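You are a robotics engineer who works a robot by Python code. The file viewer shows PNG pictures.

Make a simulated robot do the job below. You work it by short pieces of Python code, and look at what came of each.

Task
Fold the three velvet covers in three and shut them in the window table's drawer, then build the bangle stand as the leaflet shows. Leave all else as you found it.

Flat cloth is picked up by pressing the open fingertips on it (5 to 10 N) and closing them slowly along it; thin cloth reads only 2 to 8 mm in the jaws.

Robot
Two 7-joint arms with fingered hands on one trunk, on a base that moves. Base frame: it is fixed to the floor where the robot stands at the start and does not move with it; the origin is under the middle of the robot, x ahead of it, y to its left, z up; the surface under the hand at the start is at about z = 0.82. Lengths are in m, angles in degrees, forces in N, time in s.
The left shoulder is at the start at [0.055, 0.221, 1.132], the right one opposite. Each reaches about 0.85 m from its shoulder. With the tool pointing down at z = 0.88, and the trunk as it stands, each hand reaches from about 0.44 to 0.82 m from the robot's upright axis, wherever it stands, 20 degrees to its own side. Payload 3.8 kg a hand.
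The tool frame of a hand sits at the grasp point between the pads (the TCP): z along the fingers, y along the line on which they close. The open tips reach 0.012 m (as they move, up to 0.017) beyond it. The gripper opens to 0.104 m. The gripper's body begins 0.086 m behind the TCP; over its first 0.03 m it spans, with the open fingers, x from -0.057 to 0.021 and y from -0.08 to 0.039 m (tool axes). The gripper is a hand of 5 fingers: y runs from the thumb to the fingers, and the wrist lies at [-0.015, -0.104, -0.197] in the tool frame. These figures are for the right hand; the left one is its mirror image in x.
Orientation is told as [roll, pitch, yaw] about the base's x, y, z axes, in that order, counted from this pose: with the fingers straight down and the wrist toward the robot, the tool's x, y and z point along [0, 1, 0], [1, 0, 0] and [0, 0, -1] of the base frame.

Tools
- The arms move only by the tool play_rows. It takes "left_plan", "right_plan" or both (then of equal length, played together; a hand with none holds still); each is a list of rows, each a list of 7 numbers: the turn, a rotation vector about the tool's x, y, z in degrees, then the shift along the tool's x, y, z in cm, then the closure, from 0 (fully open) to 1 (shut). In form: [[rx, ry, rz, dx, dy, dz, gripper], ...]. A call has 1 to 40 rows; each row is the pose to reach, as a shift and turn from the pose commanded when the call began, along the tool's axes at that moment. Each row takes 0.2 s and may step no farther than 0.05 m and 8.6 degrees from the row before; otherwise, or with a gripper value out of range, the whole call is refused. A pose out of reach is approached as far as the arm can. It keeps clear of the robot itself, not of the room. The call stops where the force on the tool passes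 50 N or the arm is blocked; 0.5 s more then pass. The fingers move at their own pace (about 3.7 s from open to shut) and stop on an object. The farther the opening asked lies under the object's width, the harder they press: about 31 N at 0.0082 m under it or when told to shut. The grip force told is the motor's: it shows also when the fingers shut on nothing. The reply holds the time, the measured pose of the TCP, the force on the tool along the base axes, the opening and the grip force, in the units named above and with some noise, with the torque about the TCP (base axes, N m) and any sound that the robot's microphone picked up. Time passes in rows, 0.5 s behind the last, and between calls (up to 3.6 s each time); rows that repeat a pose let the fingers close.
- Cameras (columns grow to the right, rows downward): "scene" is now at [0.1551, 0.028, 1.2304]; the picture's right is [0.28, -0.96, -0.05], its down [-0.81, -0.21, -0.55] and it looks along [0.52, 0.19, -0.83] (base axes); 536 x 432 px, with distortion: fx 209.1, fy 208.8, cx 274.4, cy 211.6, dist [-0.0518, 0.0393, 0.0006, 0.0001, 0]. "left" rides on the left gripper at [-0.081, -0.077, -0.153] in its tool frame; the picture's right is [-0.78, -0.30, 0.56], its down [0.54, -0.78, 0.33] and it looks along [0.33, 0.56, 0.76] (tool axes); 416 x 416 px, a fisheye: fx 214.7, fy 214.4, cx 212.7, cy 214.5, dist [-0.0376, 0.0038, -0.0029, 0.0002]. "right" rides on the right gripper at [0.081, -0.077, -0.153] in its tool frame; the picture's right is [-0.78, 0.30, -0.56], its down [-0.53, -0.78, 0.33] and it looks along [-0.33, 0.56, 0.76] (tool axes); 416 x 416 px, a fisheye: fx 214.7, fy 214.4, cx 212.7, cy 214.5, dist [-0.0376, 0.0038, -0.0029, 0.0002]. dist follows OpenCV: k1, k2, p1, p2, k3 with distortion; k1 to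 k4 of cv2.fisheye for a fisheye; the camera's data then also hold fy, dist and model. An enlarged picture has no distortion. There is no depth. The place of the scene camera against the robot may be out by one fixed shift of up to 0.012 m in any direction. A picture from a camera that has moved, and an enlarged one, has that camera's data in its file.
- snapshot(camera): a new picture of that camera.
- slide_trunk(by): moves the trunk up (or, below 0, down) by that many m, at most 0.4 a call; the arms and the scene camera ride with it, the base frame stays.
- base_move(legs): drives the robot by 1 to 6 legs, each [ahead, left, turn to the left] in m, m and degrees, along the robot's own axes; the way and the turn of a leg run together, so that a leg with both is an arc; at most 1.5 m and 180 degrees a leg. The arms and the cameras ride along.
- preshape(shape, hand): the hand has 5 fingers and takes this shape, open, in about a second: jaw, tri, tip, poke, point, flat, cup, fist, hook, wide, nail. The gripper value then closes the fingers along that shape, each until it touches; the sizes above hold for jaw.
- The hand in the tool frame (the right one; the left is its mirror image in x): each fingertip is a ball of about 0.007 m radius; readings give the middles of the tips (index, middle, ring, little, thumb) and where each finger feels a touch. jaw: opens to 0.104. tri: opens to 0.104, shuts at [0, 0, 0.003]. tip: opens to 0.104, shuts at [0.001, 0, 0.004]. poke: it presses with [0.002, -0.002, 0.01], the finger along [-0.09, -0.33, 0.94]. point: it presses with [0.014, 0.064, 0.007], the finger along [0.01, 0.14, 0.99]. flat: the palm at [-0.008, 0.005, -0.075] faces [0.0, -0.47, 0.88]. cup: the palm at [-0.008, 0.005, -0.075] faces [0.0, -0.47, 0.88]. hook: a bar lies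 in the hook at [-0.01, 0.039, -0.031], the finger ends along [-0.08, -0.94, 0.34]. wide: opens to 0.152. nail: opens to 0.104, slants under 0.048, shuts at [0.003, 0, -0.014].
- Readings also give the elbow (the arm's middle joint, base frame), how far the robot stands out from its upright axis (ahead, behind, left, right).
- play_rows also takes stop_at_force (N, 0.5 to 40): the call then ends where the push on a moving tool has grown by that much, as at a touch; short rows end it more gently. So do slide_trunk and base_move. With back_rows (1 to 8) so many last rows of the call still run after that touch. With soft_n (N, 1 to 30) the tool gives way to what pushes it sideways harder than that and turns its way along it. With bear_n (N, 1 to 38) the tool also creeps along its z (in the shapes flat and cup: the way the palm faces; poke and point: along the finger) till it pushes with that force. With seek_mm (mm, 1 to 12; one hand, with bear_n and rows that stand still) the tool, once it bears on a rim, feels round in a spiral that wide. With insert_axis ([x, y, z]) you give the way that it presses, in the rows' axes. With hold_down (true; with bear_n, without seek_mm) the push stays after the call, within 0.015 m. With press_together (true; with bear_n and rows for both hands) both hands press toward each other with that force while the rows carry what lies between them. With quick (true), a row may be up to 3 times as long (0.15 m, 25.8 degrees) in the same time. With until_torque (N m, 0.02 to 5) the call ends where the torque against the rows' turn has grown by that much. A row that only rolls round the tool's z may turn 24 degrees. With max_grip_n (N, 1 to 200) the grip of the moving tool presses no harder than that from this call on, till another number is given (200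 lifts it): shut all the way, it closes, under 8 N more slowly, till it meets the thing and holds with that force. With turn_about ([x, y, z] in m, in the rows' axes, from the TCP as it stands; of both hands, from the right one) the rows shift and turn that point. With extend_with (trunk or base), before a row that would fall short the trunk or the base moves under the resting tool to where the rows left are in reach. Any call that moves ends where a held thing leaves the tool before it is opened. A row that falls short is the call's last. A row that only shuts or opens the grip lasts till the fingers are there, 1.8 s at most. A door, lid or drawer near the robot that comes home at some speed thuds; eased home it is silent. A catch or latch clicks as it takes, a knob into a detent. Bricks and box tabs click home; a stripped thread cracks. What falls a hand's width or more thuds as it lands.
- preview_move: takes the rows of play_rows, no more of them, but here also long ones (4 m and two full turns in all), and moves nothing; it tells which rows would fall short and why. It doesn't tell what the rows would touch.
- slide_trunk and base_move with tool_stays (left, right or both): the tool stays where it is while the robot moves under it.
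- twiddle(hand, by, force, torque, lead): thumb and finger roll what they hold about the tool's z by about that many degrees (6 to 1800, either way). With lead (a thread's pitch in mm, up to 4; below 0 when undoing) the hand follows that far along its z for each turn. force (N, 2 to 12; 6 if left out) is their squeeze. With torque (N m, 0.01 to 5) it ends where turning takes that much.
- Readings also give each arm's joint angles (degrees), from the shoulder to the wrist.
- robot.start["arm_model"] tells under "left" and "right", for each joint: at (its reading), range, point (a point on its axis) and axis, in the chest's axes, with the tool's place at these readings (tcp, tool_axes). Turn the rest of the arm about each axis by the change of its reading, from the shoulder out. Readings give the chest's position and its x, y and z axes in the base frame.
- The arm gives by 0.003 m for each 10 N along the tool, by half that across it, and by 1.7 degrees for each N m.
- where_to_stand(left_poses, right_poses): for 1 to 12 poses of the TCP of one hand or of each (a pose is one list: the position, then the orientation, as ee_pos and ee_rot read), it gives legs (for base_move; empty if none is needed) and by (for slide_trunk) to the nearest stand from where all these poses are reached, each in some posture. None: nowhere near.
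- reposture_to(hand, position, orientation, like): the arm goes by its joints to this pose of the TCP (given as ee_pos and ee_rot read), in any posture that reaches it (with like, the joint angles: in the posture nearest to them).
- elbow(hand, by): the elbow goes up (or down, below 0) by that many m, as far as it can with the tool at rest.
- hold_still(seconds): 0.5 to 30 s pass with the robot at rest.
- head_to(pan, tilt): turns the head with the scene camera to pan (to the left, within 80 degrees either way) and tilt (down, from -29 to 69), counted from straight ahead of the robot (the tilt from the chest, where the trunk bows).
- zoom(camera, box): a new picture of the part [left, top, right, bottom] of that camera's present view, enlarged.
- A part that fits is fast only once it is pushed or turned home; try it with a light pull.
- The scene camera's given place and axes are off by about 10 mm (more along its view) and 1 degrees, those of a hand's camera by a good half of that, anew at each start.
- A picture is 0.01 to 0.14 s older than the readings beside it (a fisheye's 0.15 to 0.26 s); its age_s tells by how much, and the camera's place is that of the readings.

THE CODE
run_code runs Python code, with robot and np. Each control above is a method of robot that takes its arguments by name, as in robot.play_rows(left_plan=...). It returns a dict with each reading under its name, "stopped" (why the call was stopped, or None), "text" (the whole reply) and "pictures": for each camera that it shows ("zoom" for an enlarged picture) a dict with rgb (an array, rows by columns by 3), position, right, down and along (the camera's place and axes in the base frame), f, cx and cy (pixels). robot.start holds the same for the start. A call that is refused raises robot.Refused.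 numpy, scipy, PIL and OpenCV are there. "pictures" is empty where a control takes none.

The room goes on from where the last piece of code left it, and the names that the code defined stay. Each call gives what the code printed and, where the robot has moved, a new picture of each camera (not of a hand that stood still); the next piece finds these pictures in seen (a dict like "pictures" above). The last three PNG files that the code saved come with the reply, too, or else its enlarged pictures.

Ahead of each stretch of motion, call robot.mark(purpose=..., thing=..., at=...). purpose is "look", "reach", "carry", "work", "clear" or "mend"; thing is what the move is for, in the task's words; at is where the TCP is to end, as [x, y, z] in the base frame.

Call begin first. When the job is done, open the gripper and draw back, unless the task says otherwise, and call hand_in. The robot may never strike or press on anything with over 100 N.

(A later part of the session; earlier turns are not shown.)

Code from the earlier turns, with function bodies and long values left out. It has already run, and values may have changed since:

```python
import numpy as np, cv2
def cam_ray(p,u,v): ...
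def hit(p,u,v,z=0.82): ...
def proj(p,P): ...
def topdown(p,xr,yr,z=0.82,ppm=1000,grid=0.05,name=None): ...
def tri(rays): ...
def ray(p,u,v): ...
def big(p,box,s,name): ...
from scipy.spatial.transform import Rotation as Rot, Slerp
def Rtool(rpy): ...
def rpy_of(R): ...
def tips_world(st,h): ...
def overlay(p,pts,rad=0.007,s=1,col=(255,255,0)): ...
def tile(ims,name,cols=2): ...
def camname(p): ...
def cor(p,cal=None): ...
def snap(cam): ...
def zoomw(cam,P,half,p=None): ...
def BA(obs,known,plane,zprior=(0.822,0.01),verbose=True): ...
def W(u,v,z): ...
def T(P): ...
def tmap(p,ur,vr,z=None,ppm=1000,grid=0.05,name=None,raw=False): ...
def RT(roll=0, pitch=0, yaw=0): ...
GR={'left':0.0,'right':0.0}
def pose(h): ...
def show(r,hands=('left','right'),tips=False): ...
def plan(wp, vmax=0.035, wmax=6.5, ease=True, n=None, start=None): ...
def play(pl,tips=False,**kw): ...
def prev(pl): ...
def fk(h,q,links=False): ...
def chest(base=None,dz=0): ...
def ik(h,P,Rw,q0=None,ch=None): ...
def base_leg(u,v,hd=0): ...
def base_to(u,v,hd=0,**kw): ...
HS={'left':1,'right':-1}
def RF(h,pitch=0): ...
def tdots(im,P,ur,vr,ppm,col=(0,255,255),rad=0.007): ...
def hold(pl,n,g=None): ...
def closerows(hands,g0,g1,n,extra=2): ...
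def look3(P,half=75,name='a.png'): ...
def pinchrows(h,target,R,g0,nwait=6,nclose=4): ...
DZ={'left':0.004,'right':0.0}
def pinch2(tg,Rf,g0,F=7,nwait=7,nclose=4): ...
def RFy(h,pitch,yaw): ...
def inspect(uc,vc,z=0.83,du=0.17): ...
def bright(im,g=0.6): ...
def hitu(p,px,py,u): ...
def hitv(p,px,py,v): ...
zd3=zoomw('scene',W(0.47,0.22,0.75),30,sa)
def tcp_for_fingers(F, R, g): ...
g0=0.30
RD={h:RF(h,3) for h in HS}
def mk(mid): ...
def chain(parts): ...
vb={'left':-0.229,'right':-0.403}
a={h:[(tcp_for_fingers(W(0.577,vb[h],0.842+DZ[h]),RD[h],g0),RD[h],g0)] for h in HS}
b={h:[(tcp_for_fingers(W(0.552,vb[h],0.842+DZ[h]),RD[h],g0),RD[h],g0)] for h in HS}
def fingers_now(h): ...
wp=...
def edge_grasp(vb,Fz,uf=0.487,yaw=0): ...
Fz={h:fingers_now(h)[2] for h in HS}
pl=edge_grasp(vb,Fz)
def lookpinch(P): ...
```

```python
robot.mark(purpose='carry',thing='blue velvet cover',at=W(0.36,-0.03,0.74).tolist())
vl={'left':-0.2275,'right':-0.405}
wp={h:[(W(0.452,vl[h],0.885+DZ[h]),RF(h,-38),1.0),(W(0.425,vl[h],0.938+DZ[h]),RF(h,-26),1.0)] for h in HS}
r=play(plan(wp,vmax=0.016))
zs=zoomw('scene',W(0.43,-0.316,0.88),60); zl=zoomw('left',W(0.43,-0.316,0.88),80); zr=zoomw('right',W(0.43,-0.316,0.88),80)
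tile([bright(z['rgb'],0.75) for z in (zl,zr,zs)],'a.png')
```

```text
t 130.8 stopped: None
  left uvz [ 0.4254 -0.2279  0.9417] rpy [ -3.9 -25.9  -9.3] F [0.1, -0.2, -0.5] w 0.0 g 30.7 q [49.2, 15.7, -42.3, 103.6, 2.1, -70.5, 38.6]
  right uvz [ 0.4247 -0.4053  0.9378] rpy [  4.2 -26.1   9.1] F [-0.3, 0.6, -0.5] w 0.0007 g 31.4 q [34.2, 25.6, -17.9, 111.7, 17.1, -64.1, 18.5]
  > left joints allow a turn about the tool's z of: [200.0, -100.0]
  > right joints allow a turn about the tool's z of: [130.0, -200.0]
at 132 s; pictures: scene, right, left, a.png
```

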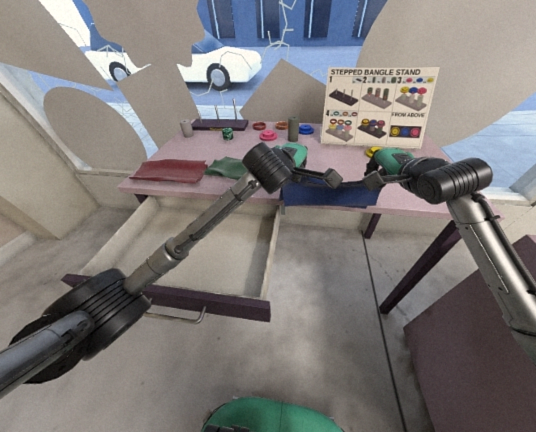

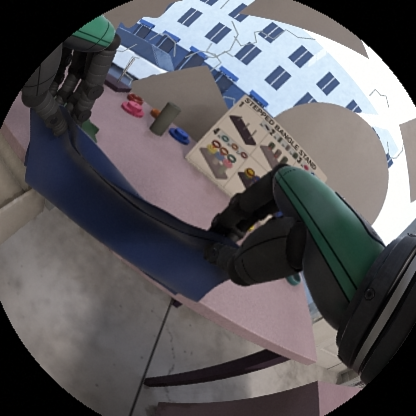

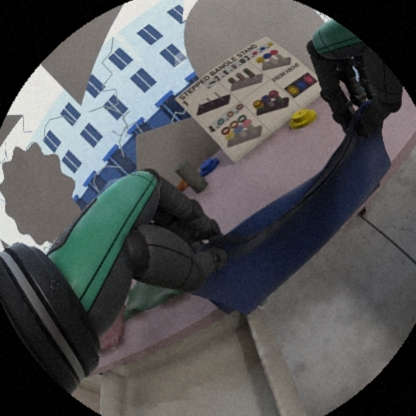

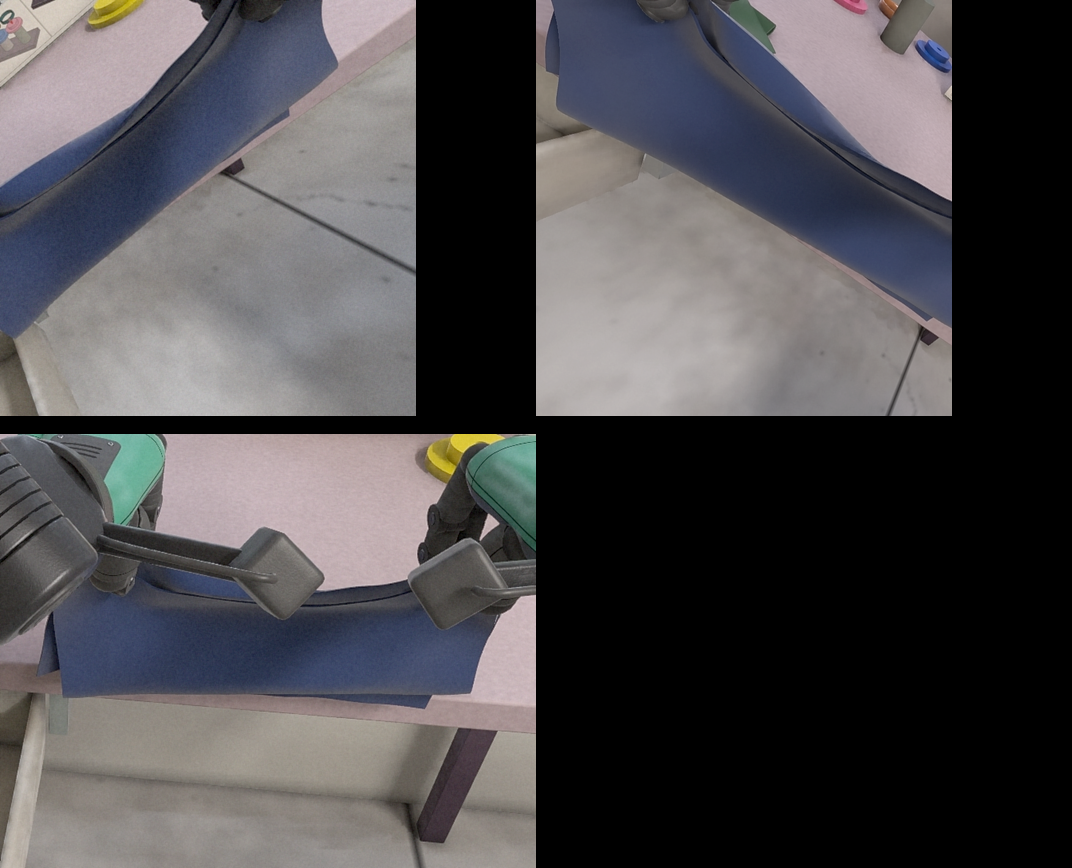

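```python
for a,b in [((zs,471,692-434),(zl,337,66)),((zs,427,707-434),(zl,289,113)),((zs,63,696-434),(zr,558-536,106))]:
    X,e=tri([ray(cor(a[0]),*a[1:]),ray(cor(b[0]),*b[1:])]); print(T(X),np.round(e,4))
base_to(-0.172,0.06)
zs=zoomw('scene',W(0.40,0.05,0.80),95)
```

```text
[ 0.4367 -0.4463  0.8578] [0.0018 0.0018]
[ 0.4568 -0.4328  0.8244] [0.0017 0.0017]
[ 0.4152 -0.1924  0.8451] [0.0008 0.0008]
t 134.2 stopped: None
  left uvz [0.4519 0.0745 0.9417] rpy [ -3.9 -25.9  -9.3] F [-0.1, -0.5, -0.5] w 0.0 g 31.4 q [49.1, 15.8, -42.3, 103.7, 2.1, -70.4, 38.6]
  right uvz [ 0.4514 -0.1029  0.9378] rpy [  4.2 -26.1   9.1] F [-0.2, 0.8, -0.2] w 0.0007 g 30.7 q [34.2, 25.5, -18.0, 111.7, 17.0, -64.1, 18.5]
leg [0.027 0.301 0.   ] base uv [-0.1705  0.0635] -0.20000000000000107 stands [0.66, 0.38, 0.35, 0.41]
at 134 s; pictures: scene, right, left, 345_zoom.png
```

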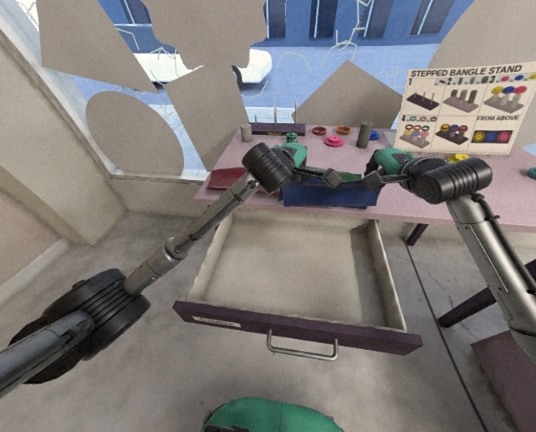

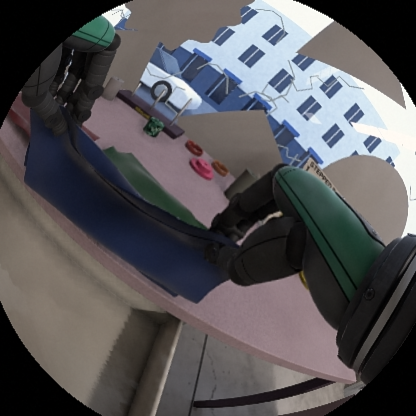

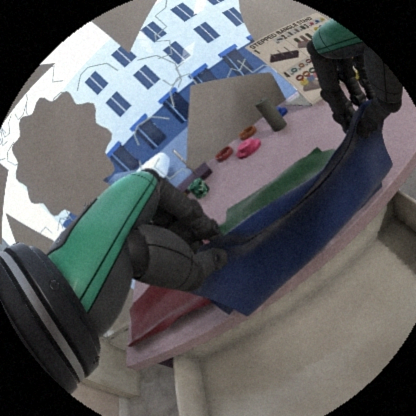

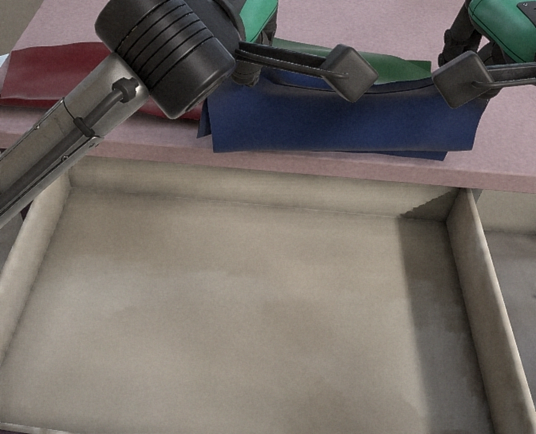

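```python
sa=snap('scene'); ze1=zoomw('scene',W(0.48,0.28,0.75),22,sa); ze2=zoomw('scene',W(0.18,-0.16,0.78),40,sa); ze3=zoomw('scene',W(0.18,0.28,0.78),40,sa)
tile([bright(z['rgb']) for z in (ze1,ze2,ze3)],'a.png')
X,e=tri([ray(cor(zs),73,187),ray(cor(zd3),163,234)]); print(T(X),e)
for zf in (0.71,0.72): print(T(hit(cor(zs),446,222,zf)))
```

```text
[0.4905 0.2931 0.7168] [0.00010121768695918027, 0.0001012176869590762]
[ 0.4949 -0.1655  0.71  ]
[ 0.4858 -0.1611  0.72  ]
at 134 s; pictures: a.png
```

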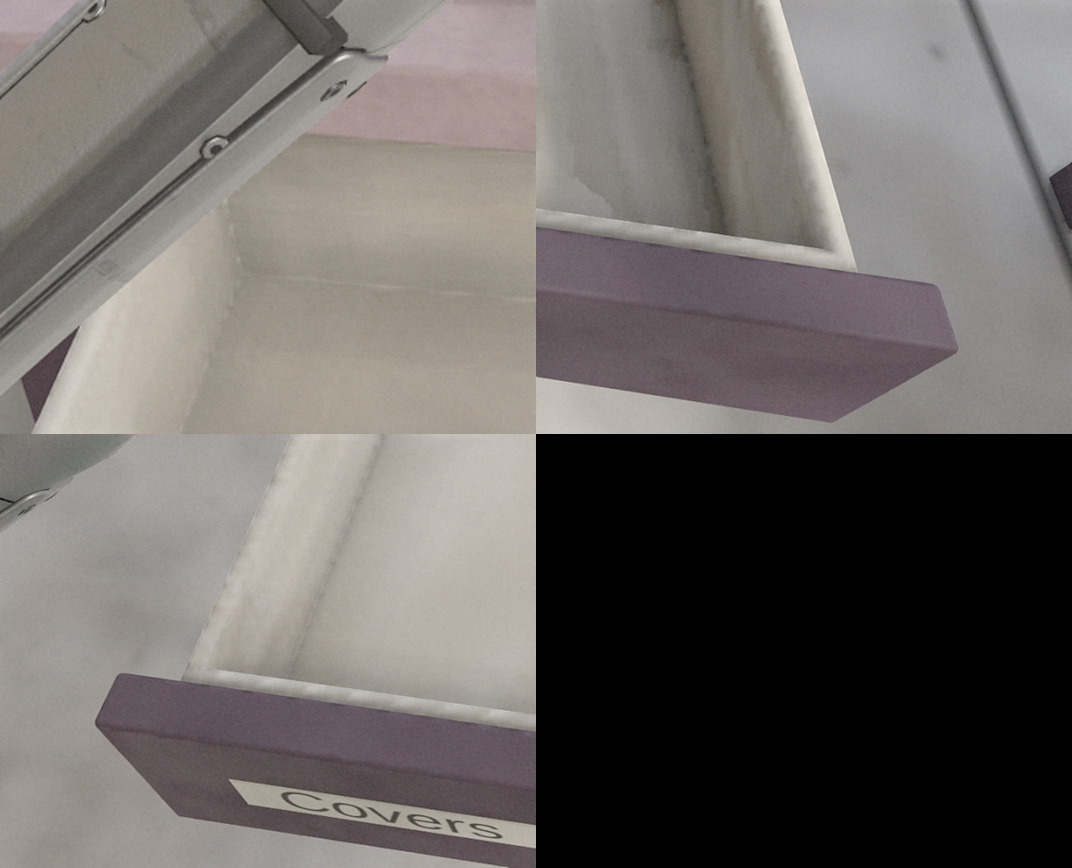

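```python
def both(u,vc,z,pi,g=1.0,half=0.0887): return {h:(W(u,vc+HS[h]*half,z+DZ[h]),RF(h,pi),g) for h in HS}
def seq(*ws): return {h:[w[h] for w in ws] for h in HS}
wp=seq(both(0.432,0.015,0.915,-25),both(0.438,0.045,0.86,-25),both(0.443,0.05,0.812,-25),both(0.408,0.05,0.772,-23),both(0.366,0.05,0.743,-20))
pl=plan(wp,vmax=0.017); prev(pl)
r=play(pl)
zl,zr,zs=inspect(0.40,0.05,z=0.725,du=0.12)
```

```text
preview 18 rows: every row is in reach
left fingertips at the last pose, as now bent (base frame): [[0.35, 0.185, 0.745], [0.348, 0.204, 0.746], [0.342, 0.219, 0.747], [0.34, 0.233, 0.758], [0.337, 0.19, 0.743]]
right fingertips at the last pose, as now bent (base frame): [[0.375, 0.023, 0.743], [0.38, 0.008, 0.742], [0.379, -0.01, 0.743], [0.38, -0.026, 0.755], [0.363, 0.014, 0.74]]
t 138.4 stopped: None
  left uvz [0.3656 0.139  0.747 ] rpy [ -3.9 -20.   -9.2] F [0.1, -0.1, 0.2] w 0.0 g 31.0 q [21.6, 28.5, -41.4, 108.3, -7.8, -52.0, 46.4]
  right uvz [ 0.3664 -0.0382  0.7435] rpy [  4.1 -20.2   8.7] F [-0.2, 0.5, -0.2] w 0.0007 g 31.2 q [11.5, 20.1, -27.0, 108.9, -5.2, -48.1, 29.8]
  > left joints allow a turn about the tool's z of: [240.0, -80.0]
  > right joints allow a turn about the tool's z of: [50.0, -230.0]
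at 138 s; pictures: scene, right, left, a.png, b.png
```

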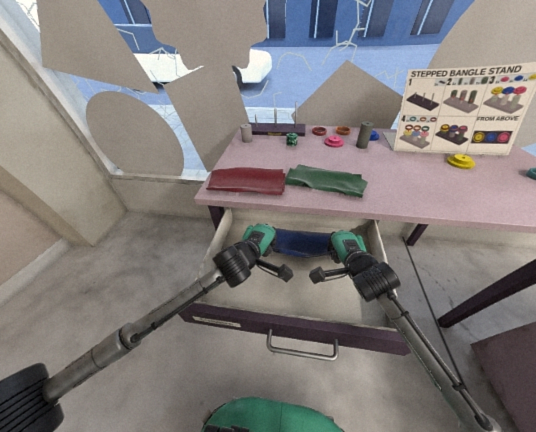

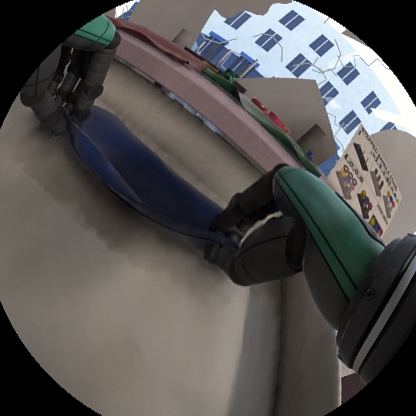

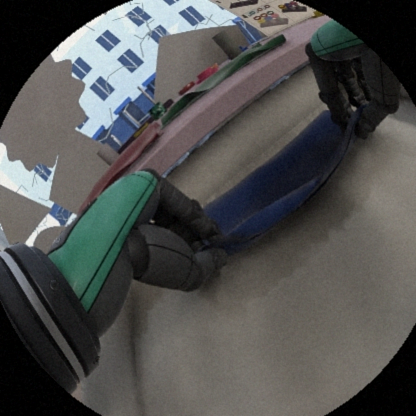

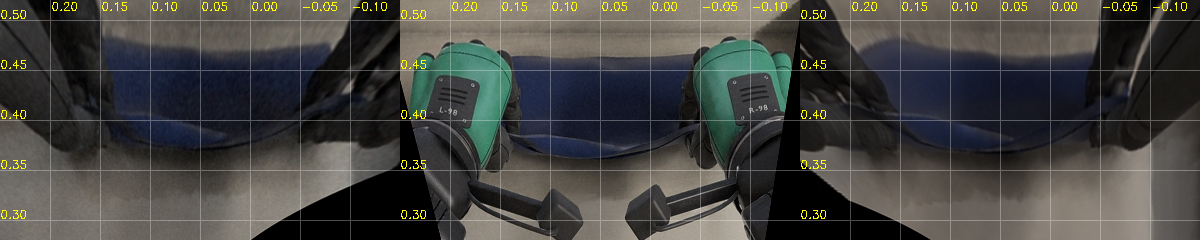

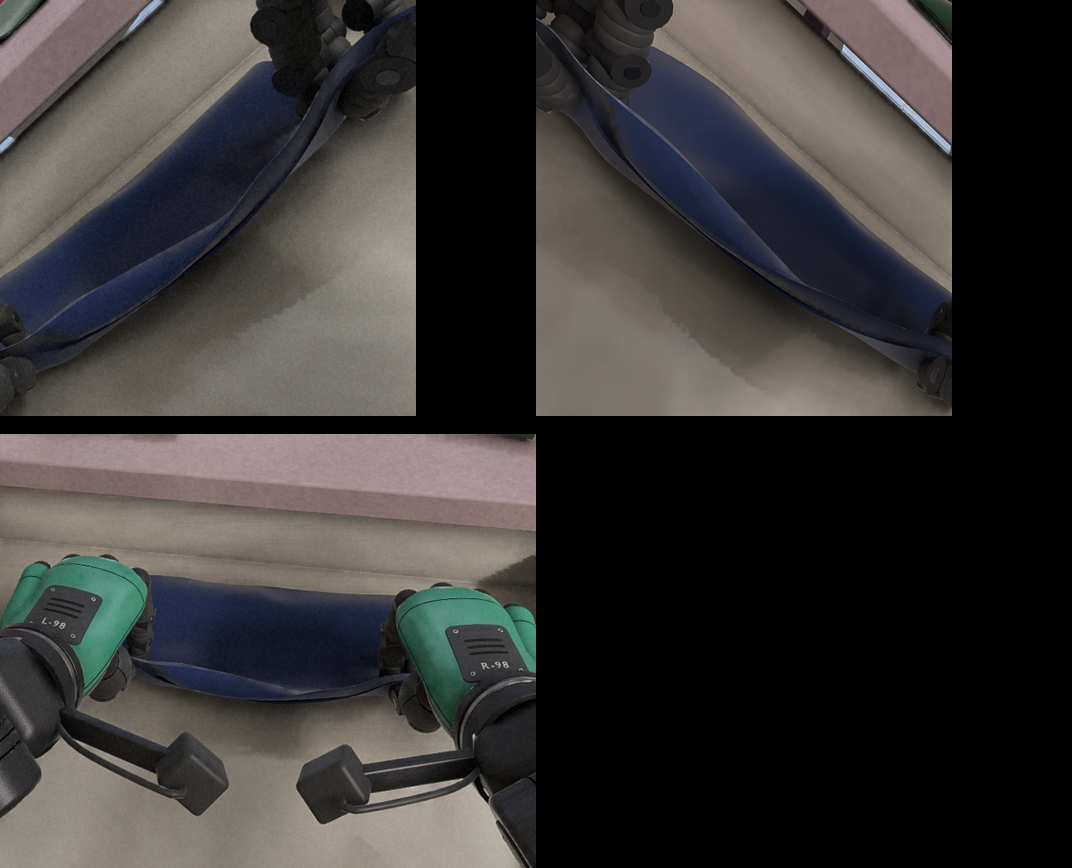

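```python
robot.mark(purpose='clear',thing='blue velvet cover',at=W(0.39,-0.07,0.88).tolist())
wp=seq(both(0.360,0.05,0.748,-18,0.72),both(0.348,0.05,0.778,-14,0.52),both(0.385,0.025,0.875,-8,0.30,0.095))
r=play(plan(wp,vmax=0.022,n=14))
zl,zr,zs=inspect(0.40,0.05,z=0.725,du=0.12)
sa=snap('scene'); zg=zoomw('scene',W(0.61,0.0,0.83),55,sa); zgl=zoomw('left',W(0.61,0.0,0.83),60); zgr=zoomw('right',W(0.61,0.0,0.83),60)
tile([tmap(p,(0.45,0.75),(-0.2,0.2),z=0.827,ppm=1000) for p in (zgl,zg,zgr)],'c.png',3)
```

```text
t 141.8 stopped: None
  left uvz [0.3856 0.12   0.879 ] rpy [-4.4 -7.9 -8.7] F [0.1, 0.2, 0.1] w 0.0731 g 0.0 q [42.4, 22.8, -37.9, 111.0, 16.7, -81.8, 36.9]
  right uvz [ 0.3851 -0.07    0.8745] rpy [ 3.6 -7.8  9.4] F [-0.1, 0.4, -0.5] w 0.0731 g 0.1 q [31.3, 21.3, -20.5, 114.3, 18.2, -81.7, 20.4]
  > left joints allow a turn about the tool's z of: [200.0, -80.0]
  > right joints allow a turn about the tool's z of: [90.0, -200.0]
at 142 s; pictures: scene, right, left, a.png, b.png, c.png
```

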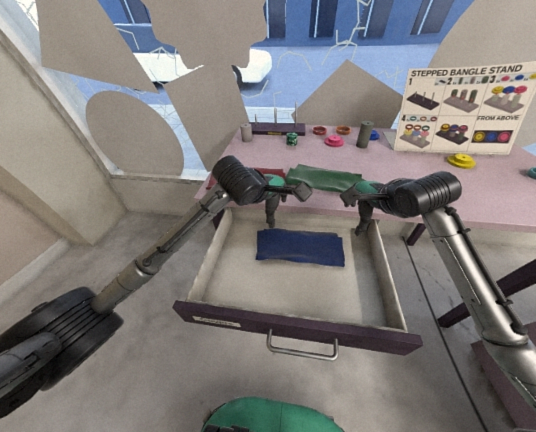

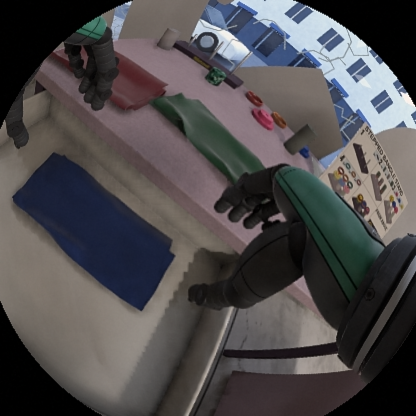

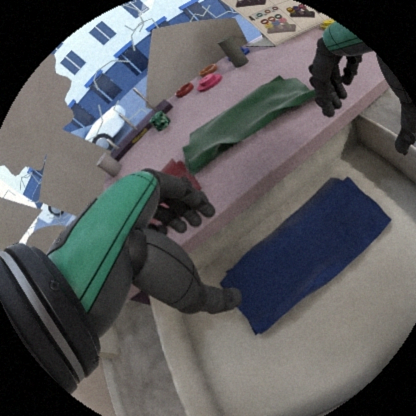

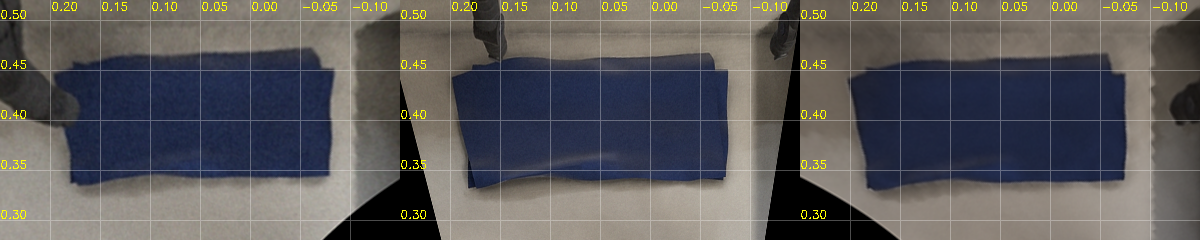

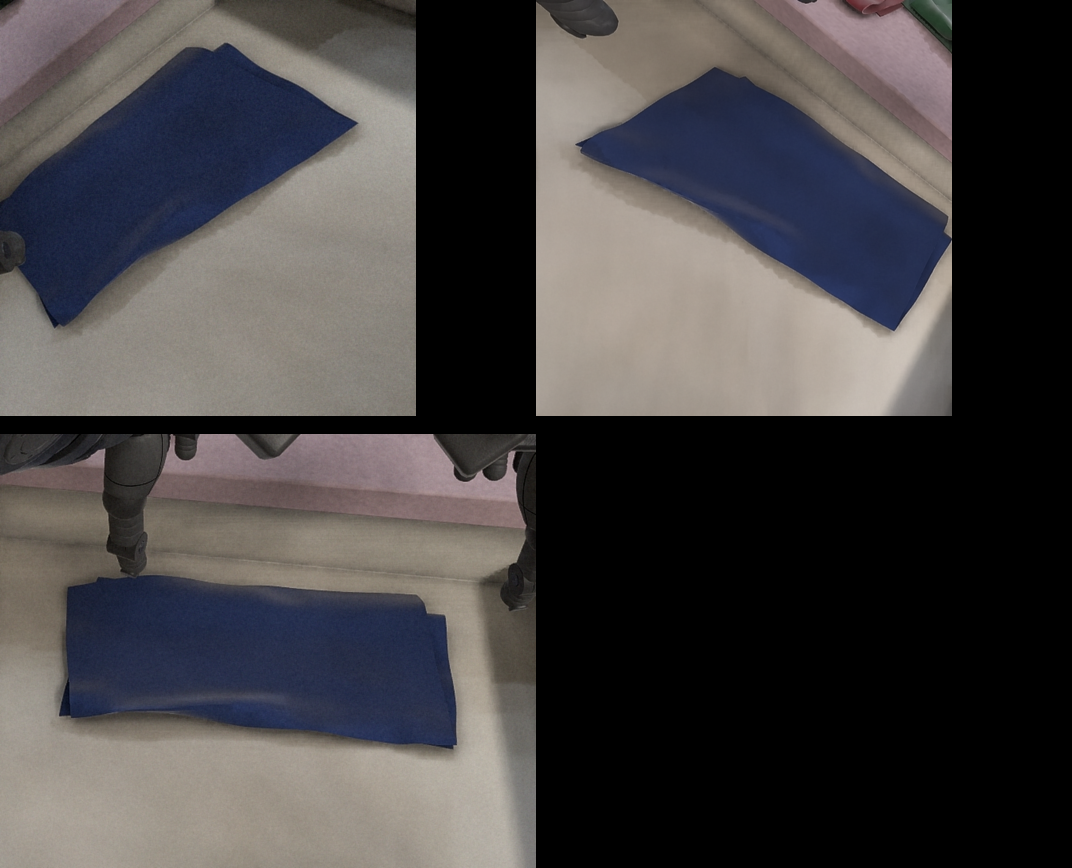

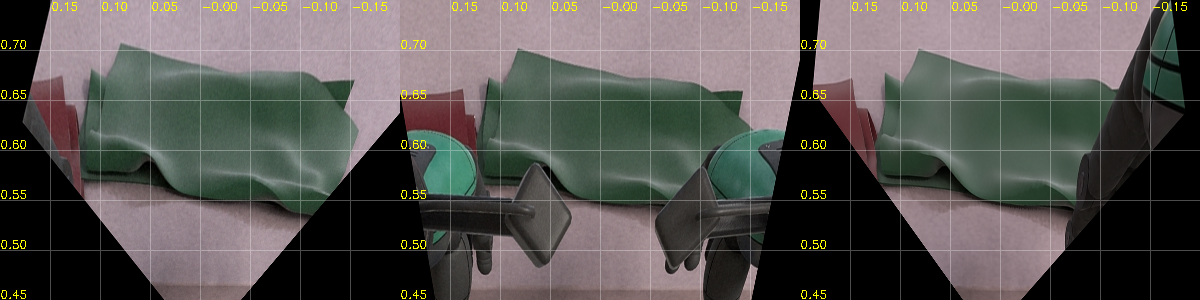

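```python
g0=0.30
F0={'left':(0.622,0.075),'right':(0.588,-0.092)}
F1={'left':(0.550,0.062),'right':(0.538,-0.1075)}
vb={'left':0.063,'right':-0.107}
UF={'left':0.481,'right':0.485}
def fw(h,uv,z,R,g=0.30): return (tcp_for_fingers(W(uv[0],uv[1],z+DZ[h]),R,g),R,g)
Ra_={h:RFy(h,3,-8) for h in HS}
wp={h:[(W(0.50,F0[h][1]+HS[h]*0.012,0.885+DZ[h]),RFy(h,-2,-4),g0),fw(h,F0[h],0.856,Ra_[h])] for h in HS}
pl=plan(wp); prev(pl)
robot.mark(purpose='reach',thing='green velvet cover',at=wp['right'][-1][0].tolist())
r=play(pl)
a={h:[fw(h,F0[h],0.843,Ra_[h])] for h in HS}
b={h:[fw(h,F1[h],0.843,RFy(h,3,-3)),fw(h,(0.522,vb[h]),0.843,RF(h,1)),fw(h,(UF[h],vb[h]),0.843,RF(h,-16))] for h in HS}
pl=chain([(a,dict(n=2),4),(b,dict(vmax=0.013,wmax=3.5),0)]); print(len(pl['left_plan']))
robot.mark(purpose='work',thing='green velvet cover',at=b['right'][-1][0].tolist())
r=play(pl,bear_n=3,tips=True)
zl,zr,zs=inspect(0.50,-0.02)
print([T(fingers_now(h)) for h in HS])
```

```text
preview 8 rows: left hand would fall short: row 8 (row 8: the arm is stretched; short by 0.01 m and 1.0 degrees; the last pose is in reach with the trunk moved by -0.15 m; with extend_with the robot looks for a place from which the rows are in reach)
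left fingertips at the last pose, as now bent (base frame): [[0.603, 0.16, 0.861], [0.605, 0.177, 0.859], [0.609, 0.193, 0.862], [0.613, 0.208, 0.874], [0.518, 0.18, 0.865]]
right fingertips at the last pose, as now bent (base frame): [[0.594, 0.001, 0.857], [0.597, -0.016, 0.855], [0.6, -0.033, 0.858], [0.601, -0.048, 0.869], [0.509, -0.019, 0.861]]
t 144.2 stopped: None
  left uvz [0.5714 0.0886 0.869 ] rpy [ -3.3   3.  -16.5] F [0.0, 0.4, 0.2] w 0.0731 g 0.0 q [87.5, -9.0, -37.2, 12.6, 38.5, -53.9, 0.0]
  right uvz [ 0.545  -0.0933  0.8615] rpy [4.8 2.3 0.8] F [0.4, -0.2, -0.5] w 0.0735 g 0.2 q [64.4, 10.6, -25.6, 57.7, 23.0, -72.2, 16.7]
  > left hand out of reach, approached as far as the arm can: row 8 (row 8: the arm is stretched; short by 0.01 m and 1.0 degrees)
  > left joints allow a turn about the tool's z of: [0.0, -20.0]
  > right joints allow a turn about the tool's z of: [60.0, -50.0]
21
t 144.9 stopped: None
  left uvz [0.5716 0.0876 0.8665] rpy [ -3.3   2.9 -16.5] F [-0.3, -0.1, 0.0] w 0.0731 g 0.0 q [87.8, -9.5, -37.0, 11.3, 38.6, -53.1, -0.4]
    tips [[-0.0063, 0.0426, 0.0044], [0.0113, 0.0436, 0.0044], [0.0266, 0.0447, 0.0004], [0.0422, 0.0446, -0.013], [0.0008, -0.0446, 0.0032]]
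  right uvz [ 0.5448 -0.0927  0.8538] rpy [4.8 2.3 0.8] F [0.0, 0.0, -0.3] w 0.0735 g 0.1 q [63.8, 10.5, -25.6, 57.5, 22.9, -71.4, 16.7]
    tips [[0.0061, 0.0433, 0.0043], [-0.011, 0.044, 0.0043], [-0.0286, 0.044, -0.0006], [-0.0426, 0.0451, -0.0125], [0.0, -0.0447, 0.0026]]
  > left hand out of reach, approached as far as the arm can: row 1 (row 1: the arm is stretched; short by 0.008 m and 0.0 degrees)
  > left joints allow a turn about the tool's z of: [0.0, -20.0]
  > right joints allow a turn about the tool's z of: [60.0, -40.0]
[array([0.613 , 0.0751, 0.8611]), array([ 0.588 , -0.0917,  0.8482])]
at 145 s; pictures: scene, right, left, a.png, b.png
```

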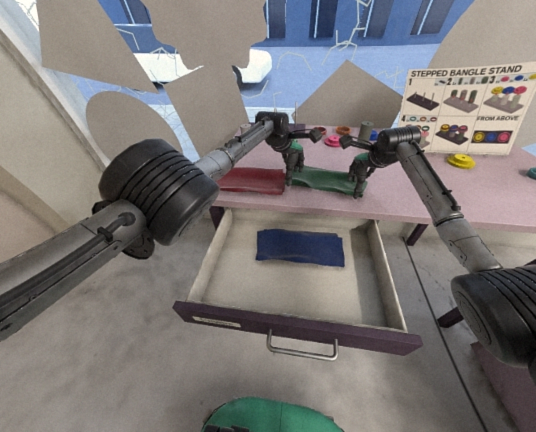

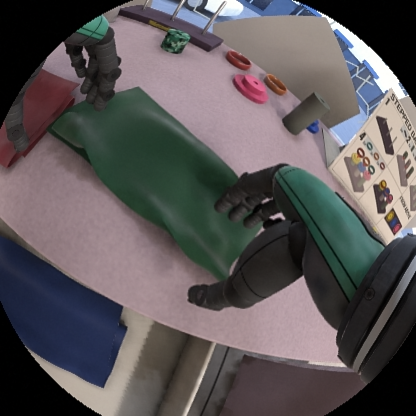

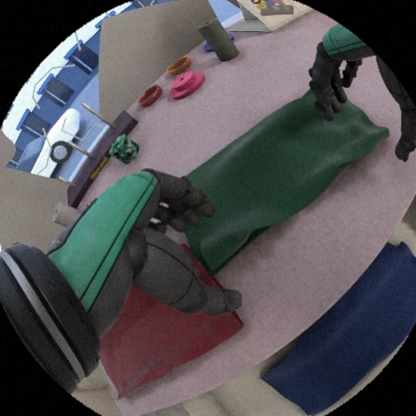

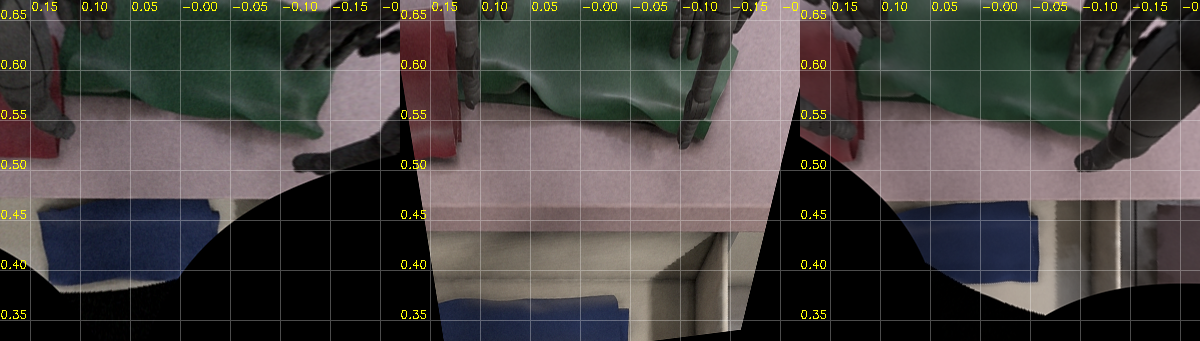

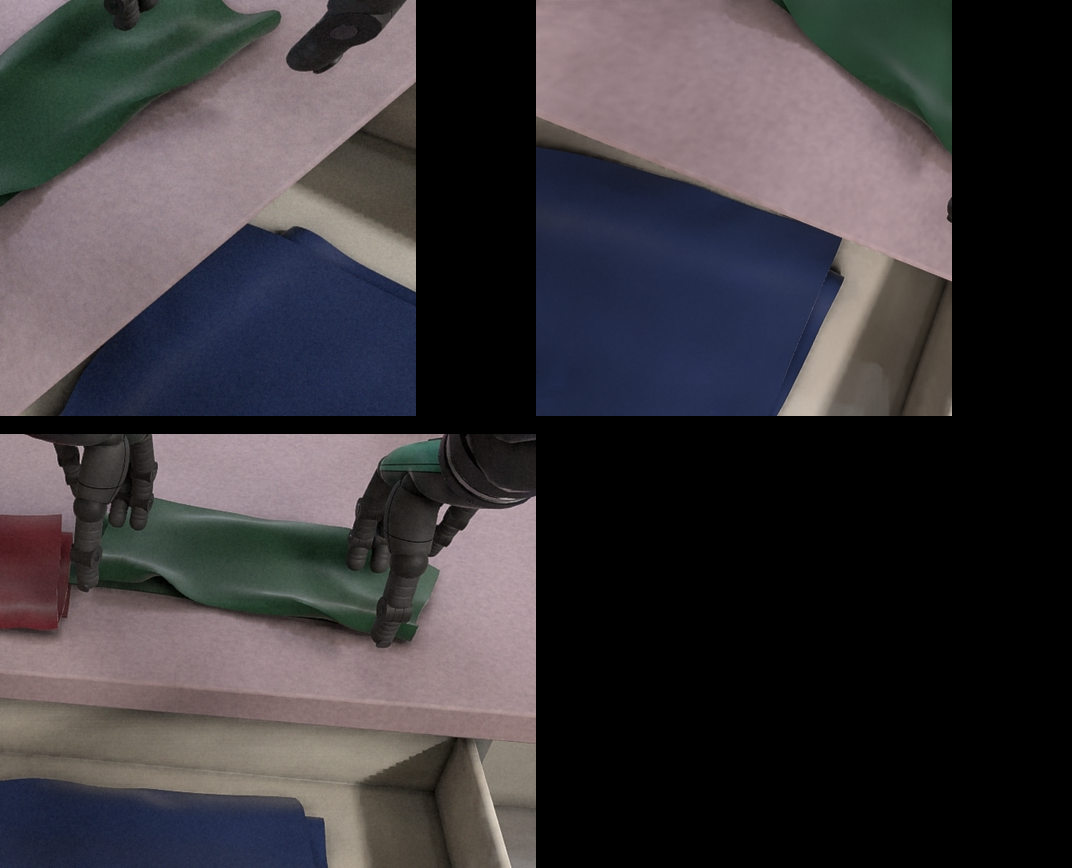

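```python
def ok(pl):
    r=robot.preview_move(**pl); t=r['text'].split('\n')[0]; print('preview',len(list(pl.values())[0]),'rows:',t); return t.startswith('every row is in reach')
gl=0.12
Ra_={'left':RFy('left',0,-2),'right':RFy('right',2,-1)}
gg={'left':gl,'right':0.30}
a0={h:[fw(h,F0[h],0.852,Ra_[h],gg[h])] for h in HS}
a0['right']=[fw('right',F0['right'],0.848,Ra_['right'],0.30)]
pl0=plan(a0,n=4); print(ok(pl0))
for h in HS: print(ik(h,*fw(h,F0[h],0.835,Ra_[h],gg[h])[:2]))
```

```text
preview 4 rows: every row is in reach
True
(array([ 77.707 ,  -4.1893, -40.5534,  29.2925,  31.1651, -54.6627,  14.1664]), np.float64(0.0035111377344341417), np.float64(0.0013265482767256668), array([0.1606, 0.243 , 1.0483]))
(array([ 63.024 ,  11.5681, -25.0554,  55.6793,  27.6401, -68.0028,   7.165 ]), np.float64(0.0002921848909459406), np.float64(0.0002137988501432211), array([ 0.1318, -0.205 ,  0.9848]))
at 145 s; pictures: scene
```

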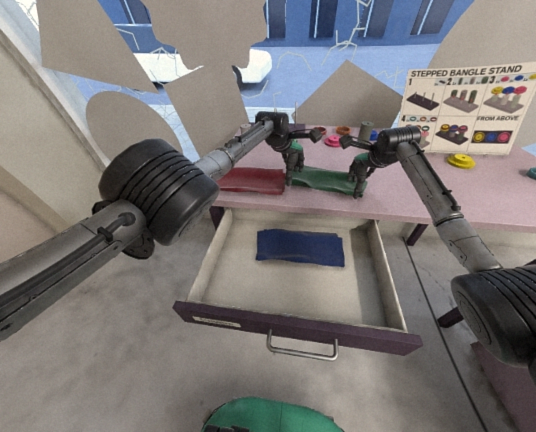

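```python
r=play(pl0)
a={h:[fw(h,F0[h],0.843,Ra_[h],gg[h])] for h in HS}
b={h:[fw(h,F1[h],0.843,RFy(h,2,0),gg[h]),fw(h,(0.522,vb[h]),0.843,RF(h,0),gg[h]),fw(h,(UF[h],vb[h]),0.843,RF(h,-16),gg[h])] for h in HS}
pl=chain([(a,dict(n=2),4),(b,dict(vmax=0.013,wmax=3.5),0)])
if ok(pl):
    r=play(pl,bear_n=3,tips=True)
zl,zr,zs=inspect(0.50,-0.02)
print([T(fingers_now(h)) for h in HS])
```

```text
t 146.2 stopped: None
  left uvz [0.5714 0.0862 0.8596] rpy [ -3.9   0.3 -11.1] F [-0.1, 0.1, 0.5] w 0.0924 g 0.0 q [80.7, -1.9, -49.3, 30.7, 39.4, -55.6, 16.5]
  right uvz [ 0.5454 -0.0979  0.8527] rpy [3.9 2.4 8.1] F [0.2, 0.5, -0.3] w 0.0735 g 0.0 q [64.3, 11.6, -25.0, 56.0, 27.9, -69.9, 7.2]
  > left joints allow a turn about the tool's z of: [10.0, -20.0]
  > right joints allow a turn about the tool's z of: [60.0, -40.0]
preview 21 rows: every row is in reach
t 150.8 stopped: None
  left uvz [0.4295 0.0693 0.8234] rpy [ -4.3 -16.2  -8.9] F [0.0, -0.1, 0.8] w 0.0924 g 0.1 q [50.1, 22.4, -56.2, 97.0, 7.0, -64.3, 52.0]
    tips [[-0.0059, 0.0523, 0.0036], [0.0112, 0.0531, 0.0042], [0.0279, 0.053, 0.001], [0.0432, 0.0528, -0.017], [-0.0001, -0.0539, 0.0028]]
  right uvz [ 0.4419 -0.1136  0.8218] rpy [  3.7 -16.5   8.9] F [0.3, 0.3, 1.3] w 0.0735 g 0.1 q [28.1, 25.5, -19.8, 102.5, 18.1, -58.2, 17.1]
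    tips [[0.0061, 0.0433, 0.0043], [-0.011, 0.044, 0.0043], [-0.0286, 0.044, -0.0006], [-0.0426, 0.0451, -0.0125], [0.0, -0.0447, 0.0026]]
  > left joints allow a turn about the tool's z of: [140.0, -130.0]
  > right joints allow a turn about the tool's z of: [190.0, -180.0]
[array([0.4805, 0.0608, 0.8347]), array([ 0.4841, -0.1066,  0.8306])]
at 151 s; pictures: scene, right, left, a.png, b.png
```

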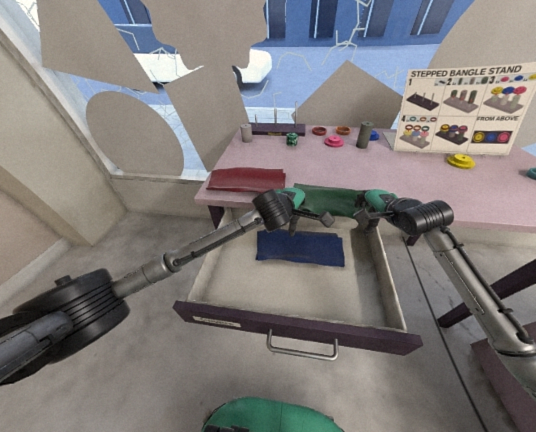

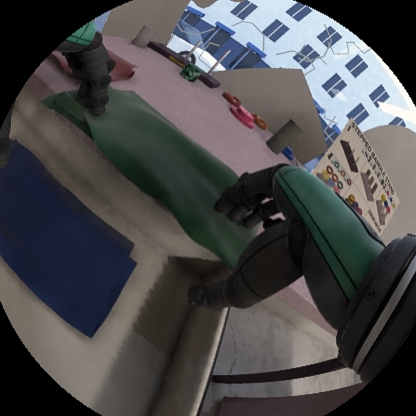

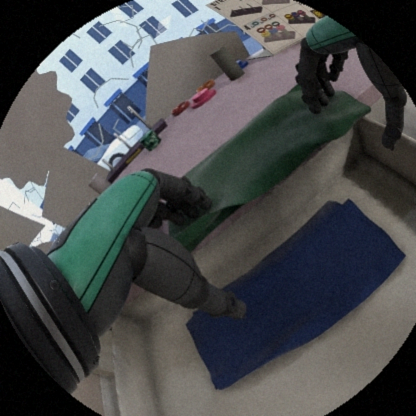

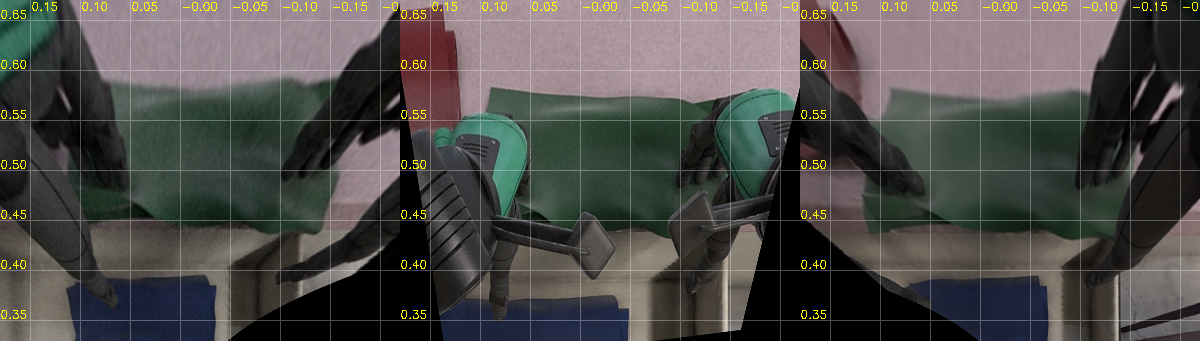

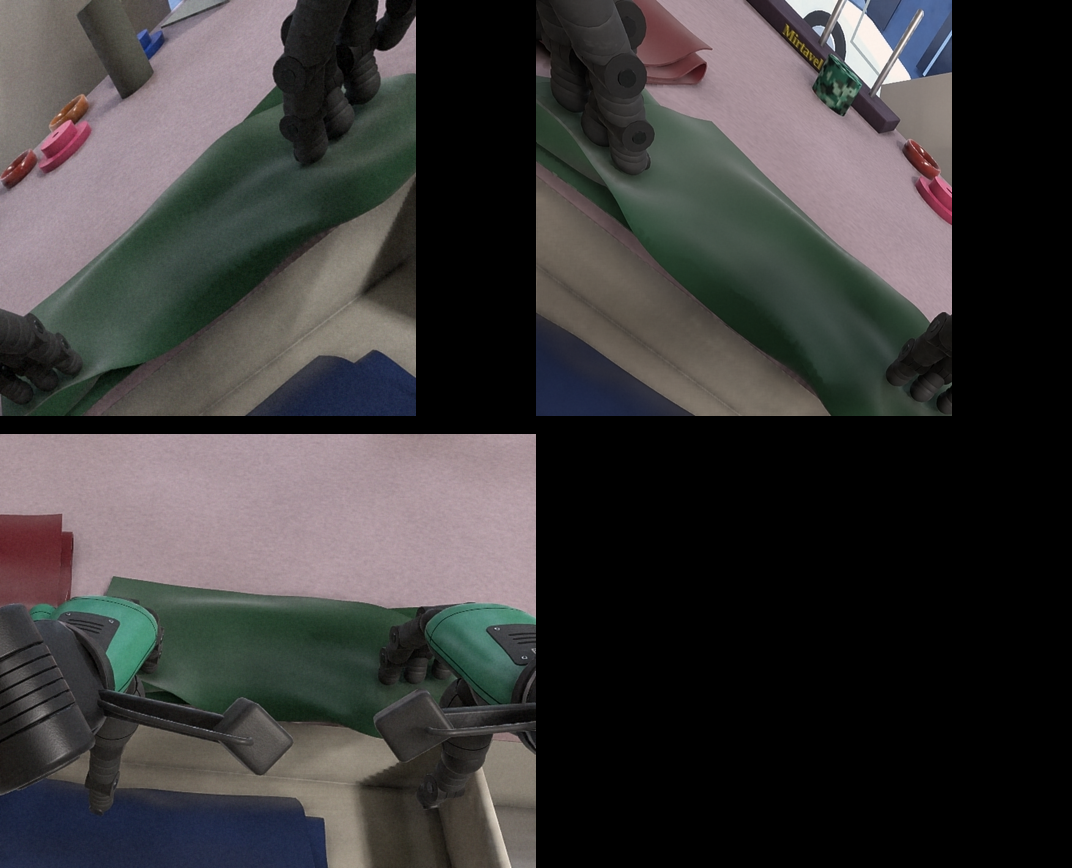

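```python
P=W(0.46,0.075,0.825)
za=zoomw('right',P,28); zb=zoomw('left',P,35); zc=zoomw('scene',P,18); zd=zoomw('right',W(0.455,-0.11,0.82),40)
tile([bright(z['rgb']) for z in (za,zb,zc,zd)],'a.png')
```

```text
at 151 s; pictures: a.png
```

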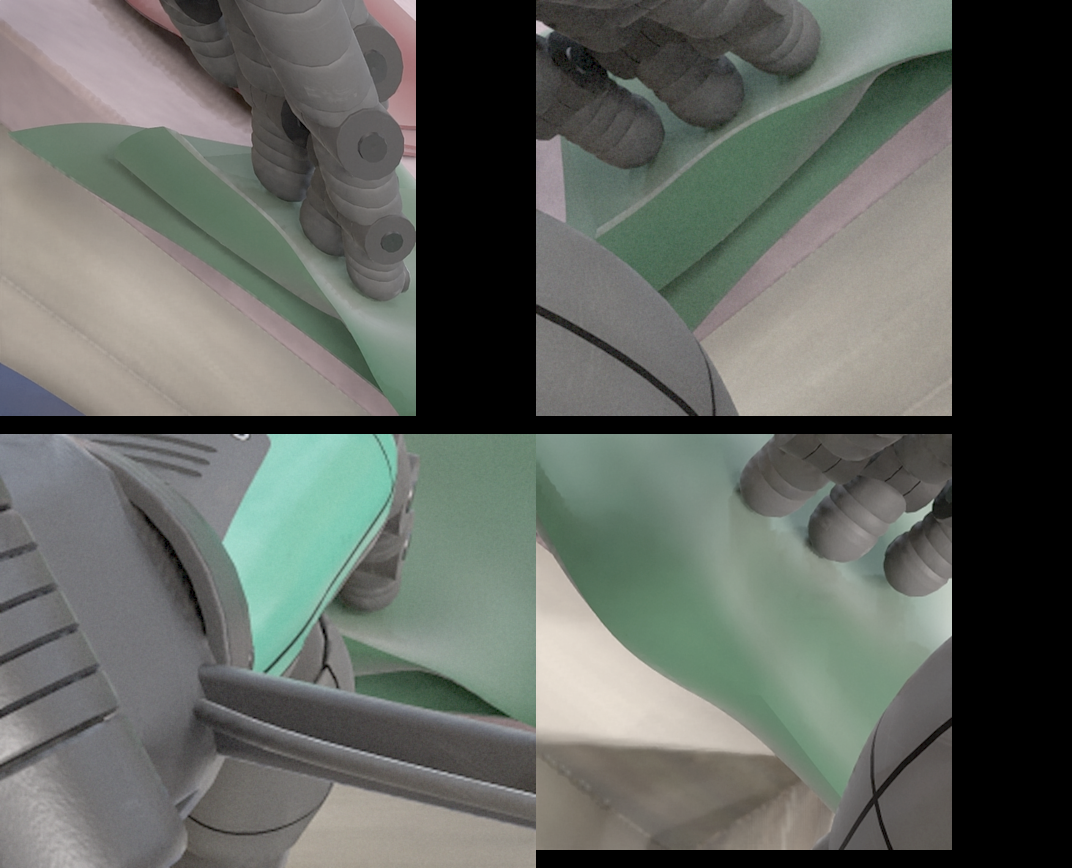

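```python
Fn={h:T(fingers_now(h)) for h in HS}
Rp={h:RF(h,-16) for h in HS}
a={h:[fw(h,(Fn[h][0]+0.010,vb[h]),0.846,Rp[h],0.2 if h=='left' else 0.3),fw(h,(0.510,vb[h]),0.843,Rp[h],0.3)] for h in HS}
pl=plan(a,n=5)
if ok(pl): r=play(pl)
DU={'left':0.486,'right':0.496}
a={h:[fw(h,(0.510,vb[h]),0.838,Rp[h])] for h in HS}
b={h:[fw(h,(DU[h],vb[h]),0.838,RF(h,-20))] for h in HS}
pl=chain([(a,dict(n=2),3),(b,dict(n=4),0)])
if ok(pl): r=play(pl,bear_n=3,tips=True)
P=W(0.45,0.075,0.825)
za=zoomw('right',P,32); zb=zoomw('left',P,45); zc=zoomw('left',W(0.45,-0.11,0.82),32); zd=zoomw('right',W(0.45,-0.11,0.82),45)
tile([bright(z['rgb']) for z in (za,zb,zc,zd)],'a.png')
tile([tmap(snap(c),(0.38,0.65),(-0.22,0.18),z=0.82,ppm=1000) for c in ('left','scene','right')],'b.png',3)
print([T(fingers_now(h)) for h in HS])
```

```text
preview 5 rows: every row is in reach
t 152.6 stopped: None
  left uvz [0.4684 0.0707 0.8387] rpy [ -3.8 -16.   -9. ] F [-0.2, 0.1, -0.1] w 0.0683 g 0.1 q [55.0, 18.9, -54.7, 88.6, 10.8, -62.3, 47.7]
  right uvz [ 0.4687 -0.1146  0.8329] rpy [  4.2 -15.8   9.3] F [-0.3, 0.2, -0.3] w 0.0735 g 0.0 q [34.0, 24.2, -20.5, 96.4, 21.1, -58.6, 14.5]
  > left joints allow a turn about the tool's z of: [110.0, -100.0]
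  > right joints allow a turn about the tool's z of: [150.0, -120.0]
preview 9 rows: every row is in reach
t 154.9 stopped: None
  left uvz [0.4477 0.0693 0.8221] rpy [ -3.9 -20.3  -8.9] F [0.9, 0.0, 4.3] w 0.077 g 0.0 q [49.5, 21.0, -55.9, 93.8, 2.0, -60.1, 52.6]
    tips [[-0.0064, 0.0434, 0.0036], [0.0108, 0.0447, 0.0041], [0.0269, 0.044, 0.0006], [0.0429, 0.0461, -0.0139], [0.0002, -0.0437, 0.0035]]
  right uvz [ 0.4574 -0.1129  0.8179] rpy [  4.1 -20.3   8.8] F [0.7, 0.8, 2.7] w 0.0745 g 0.0 q [27.9, 24.5, -19.9, 99.6, 16.3, -52.1, 16.7]
    tips [[0.0059, 0.044, 0.0036], [-0.0111, 0.0457, 0.0043], [-0.0286, 0.044, -0.0006], [-0.0426, 0.0451, -0.0125], [0.0, -0.0447, 0.0026]]
  > left joints allow a turn about the tool's z of: [140.0, -130.0]
  > right joints allow a turn about the tool's z of: [190.0, -180.0]
[array([0.4892, 0.0624, 0.8337]), array([ 0.4988, -0.106 ,  0.8295])]
at 155 s; pictures: scene, right, left, a.png, b.png
```

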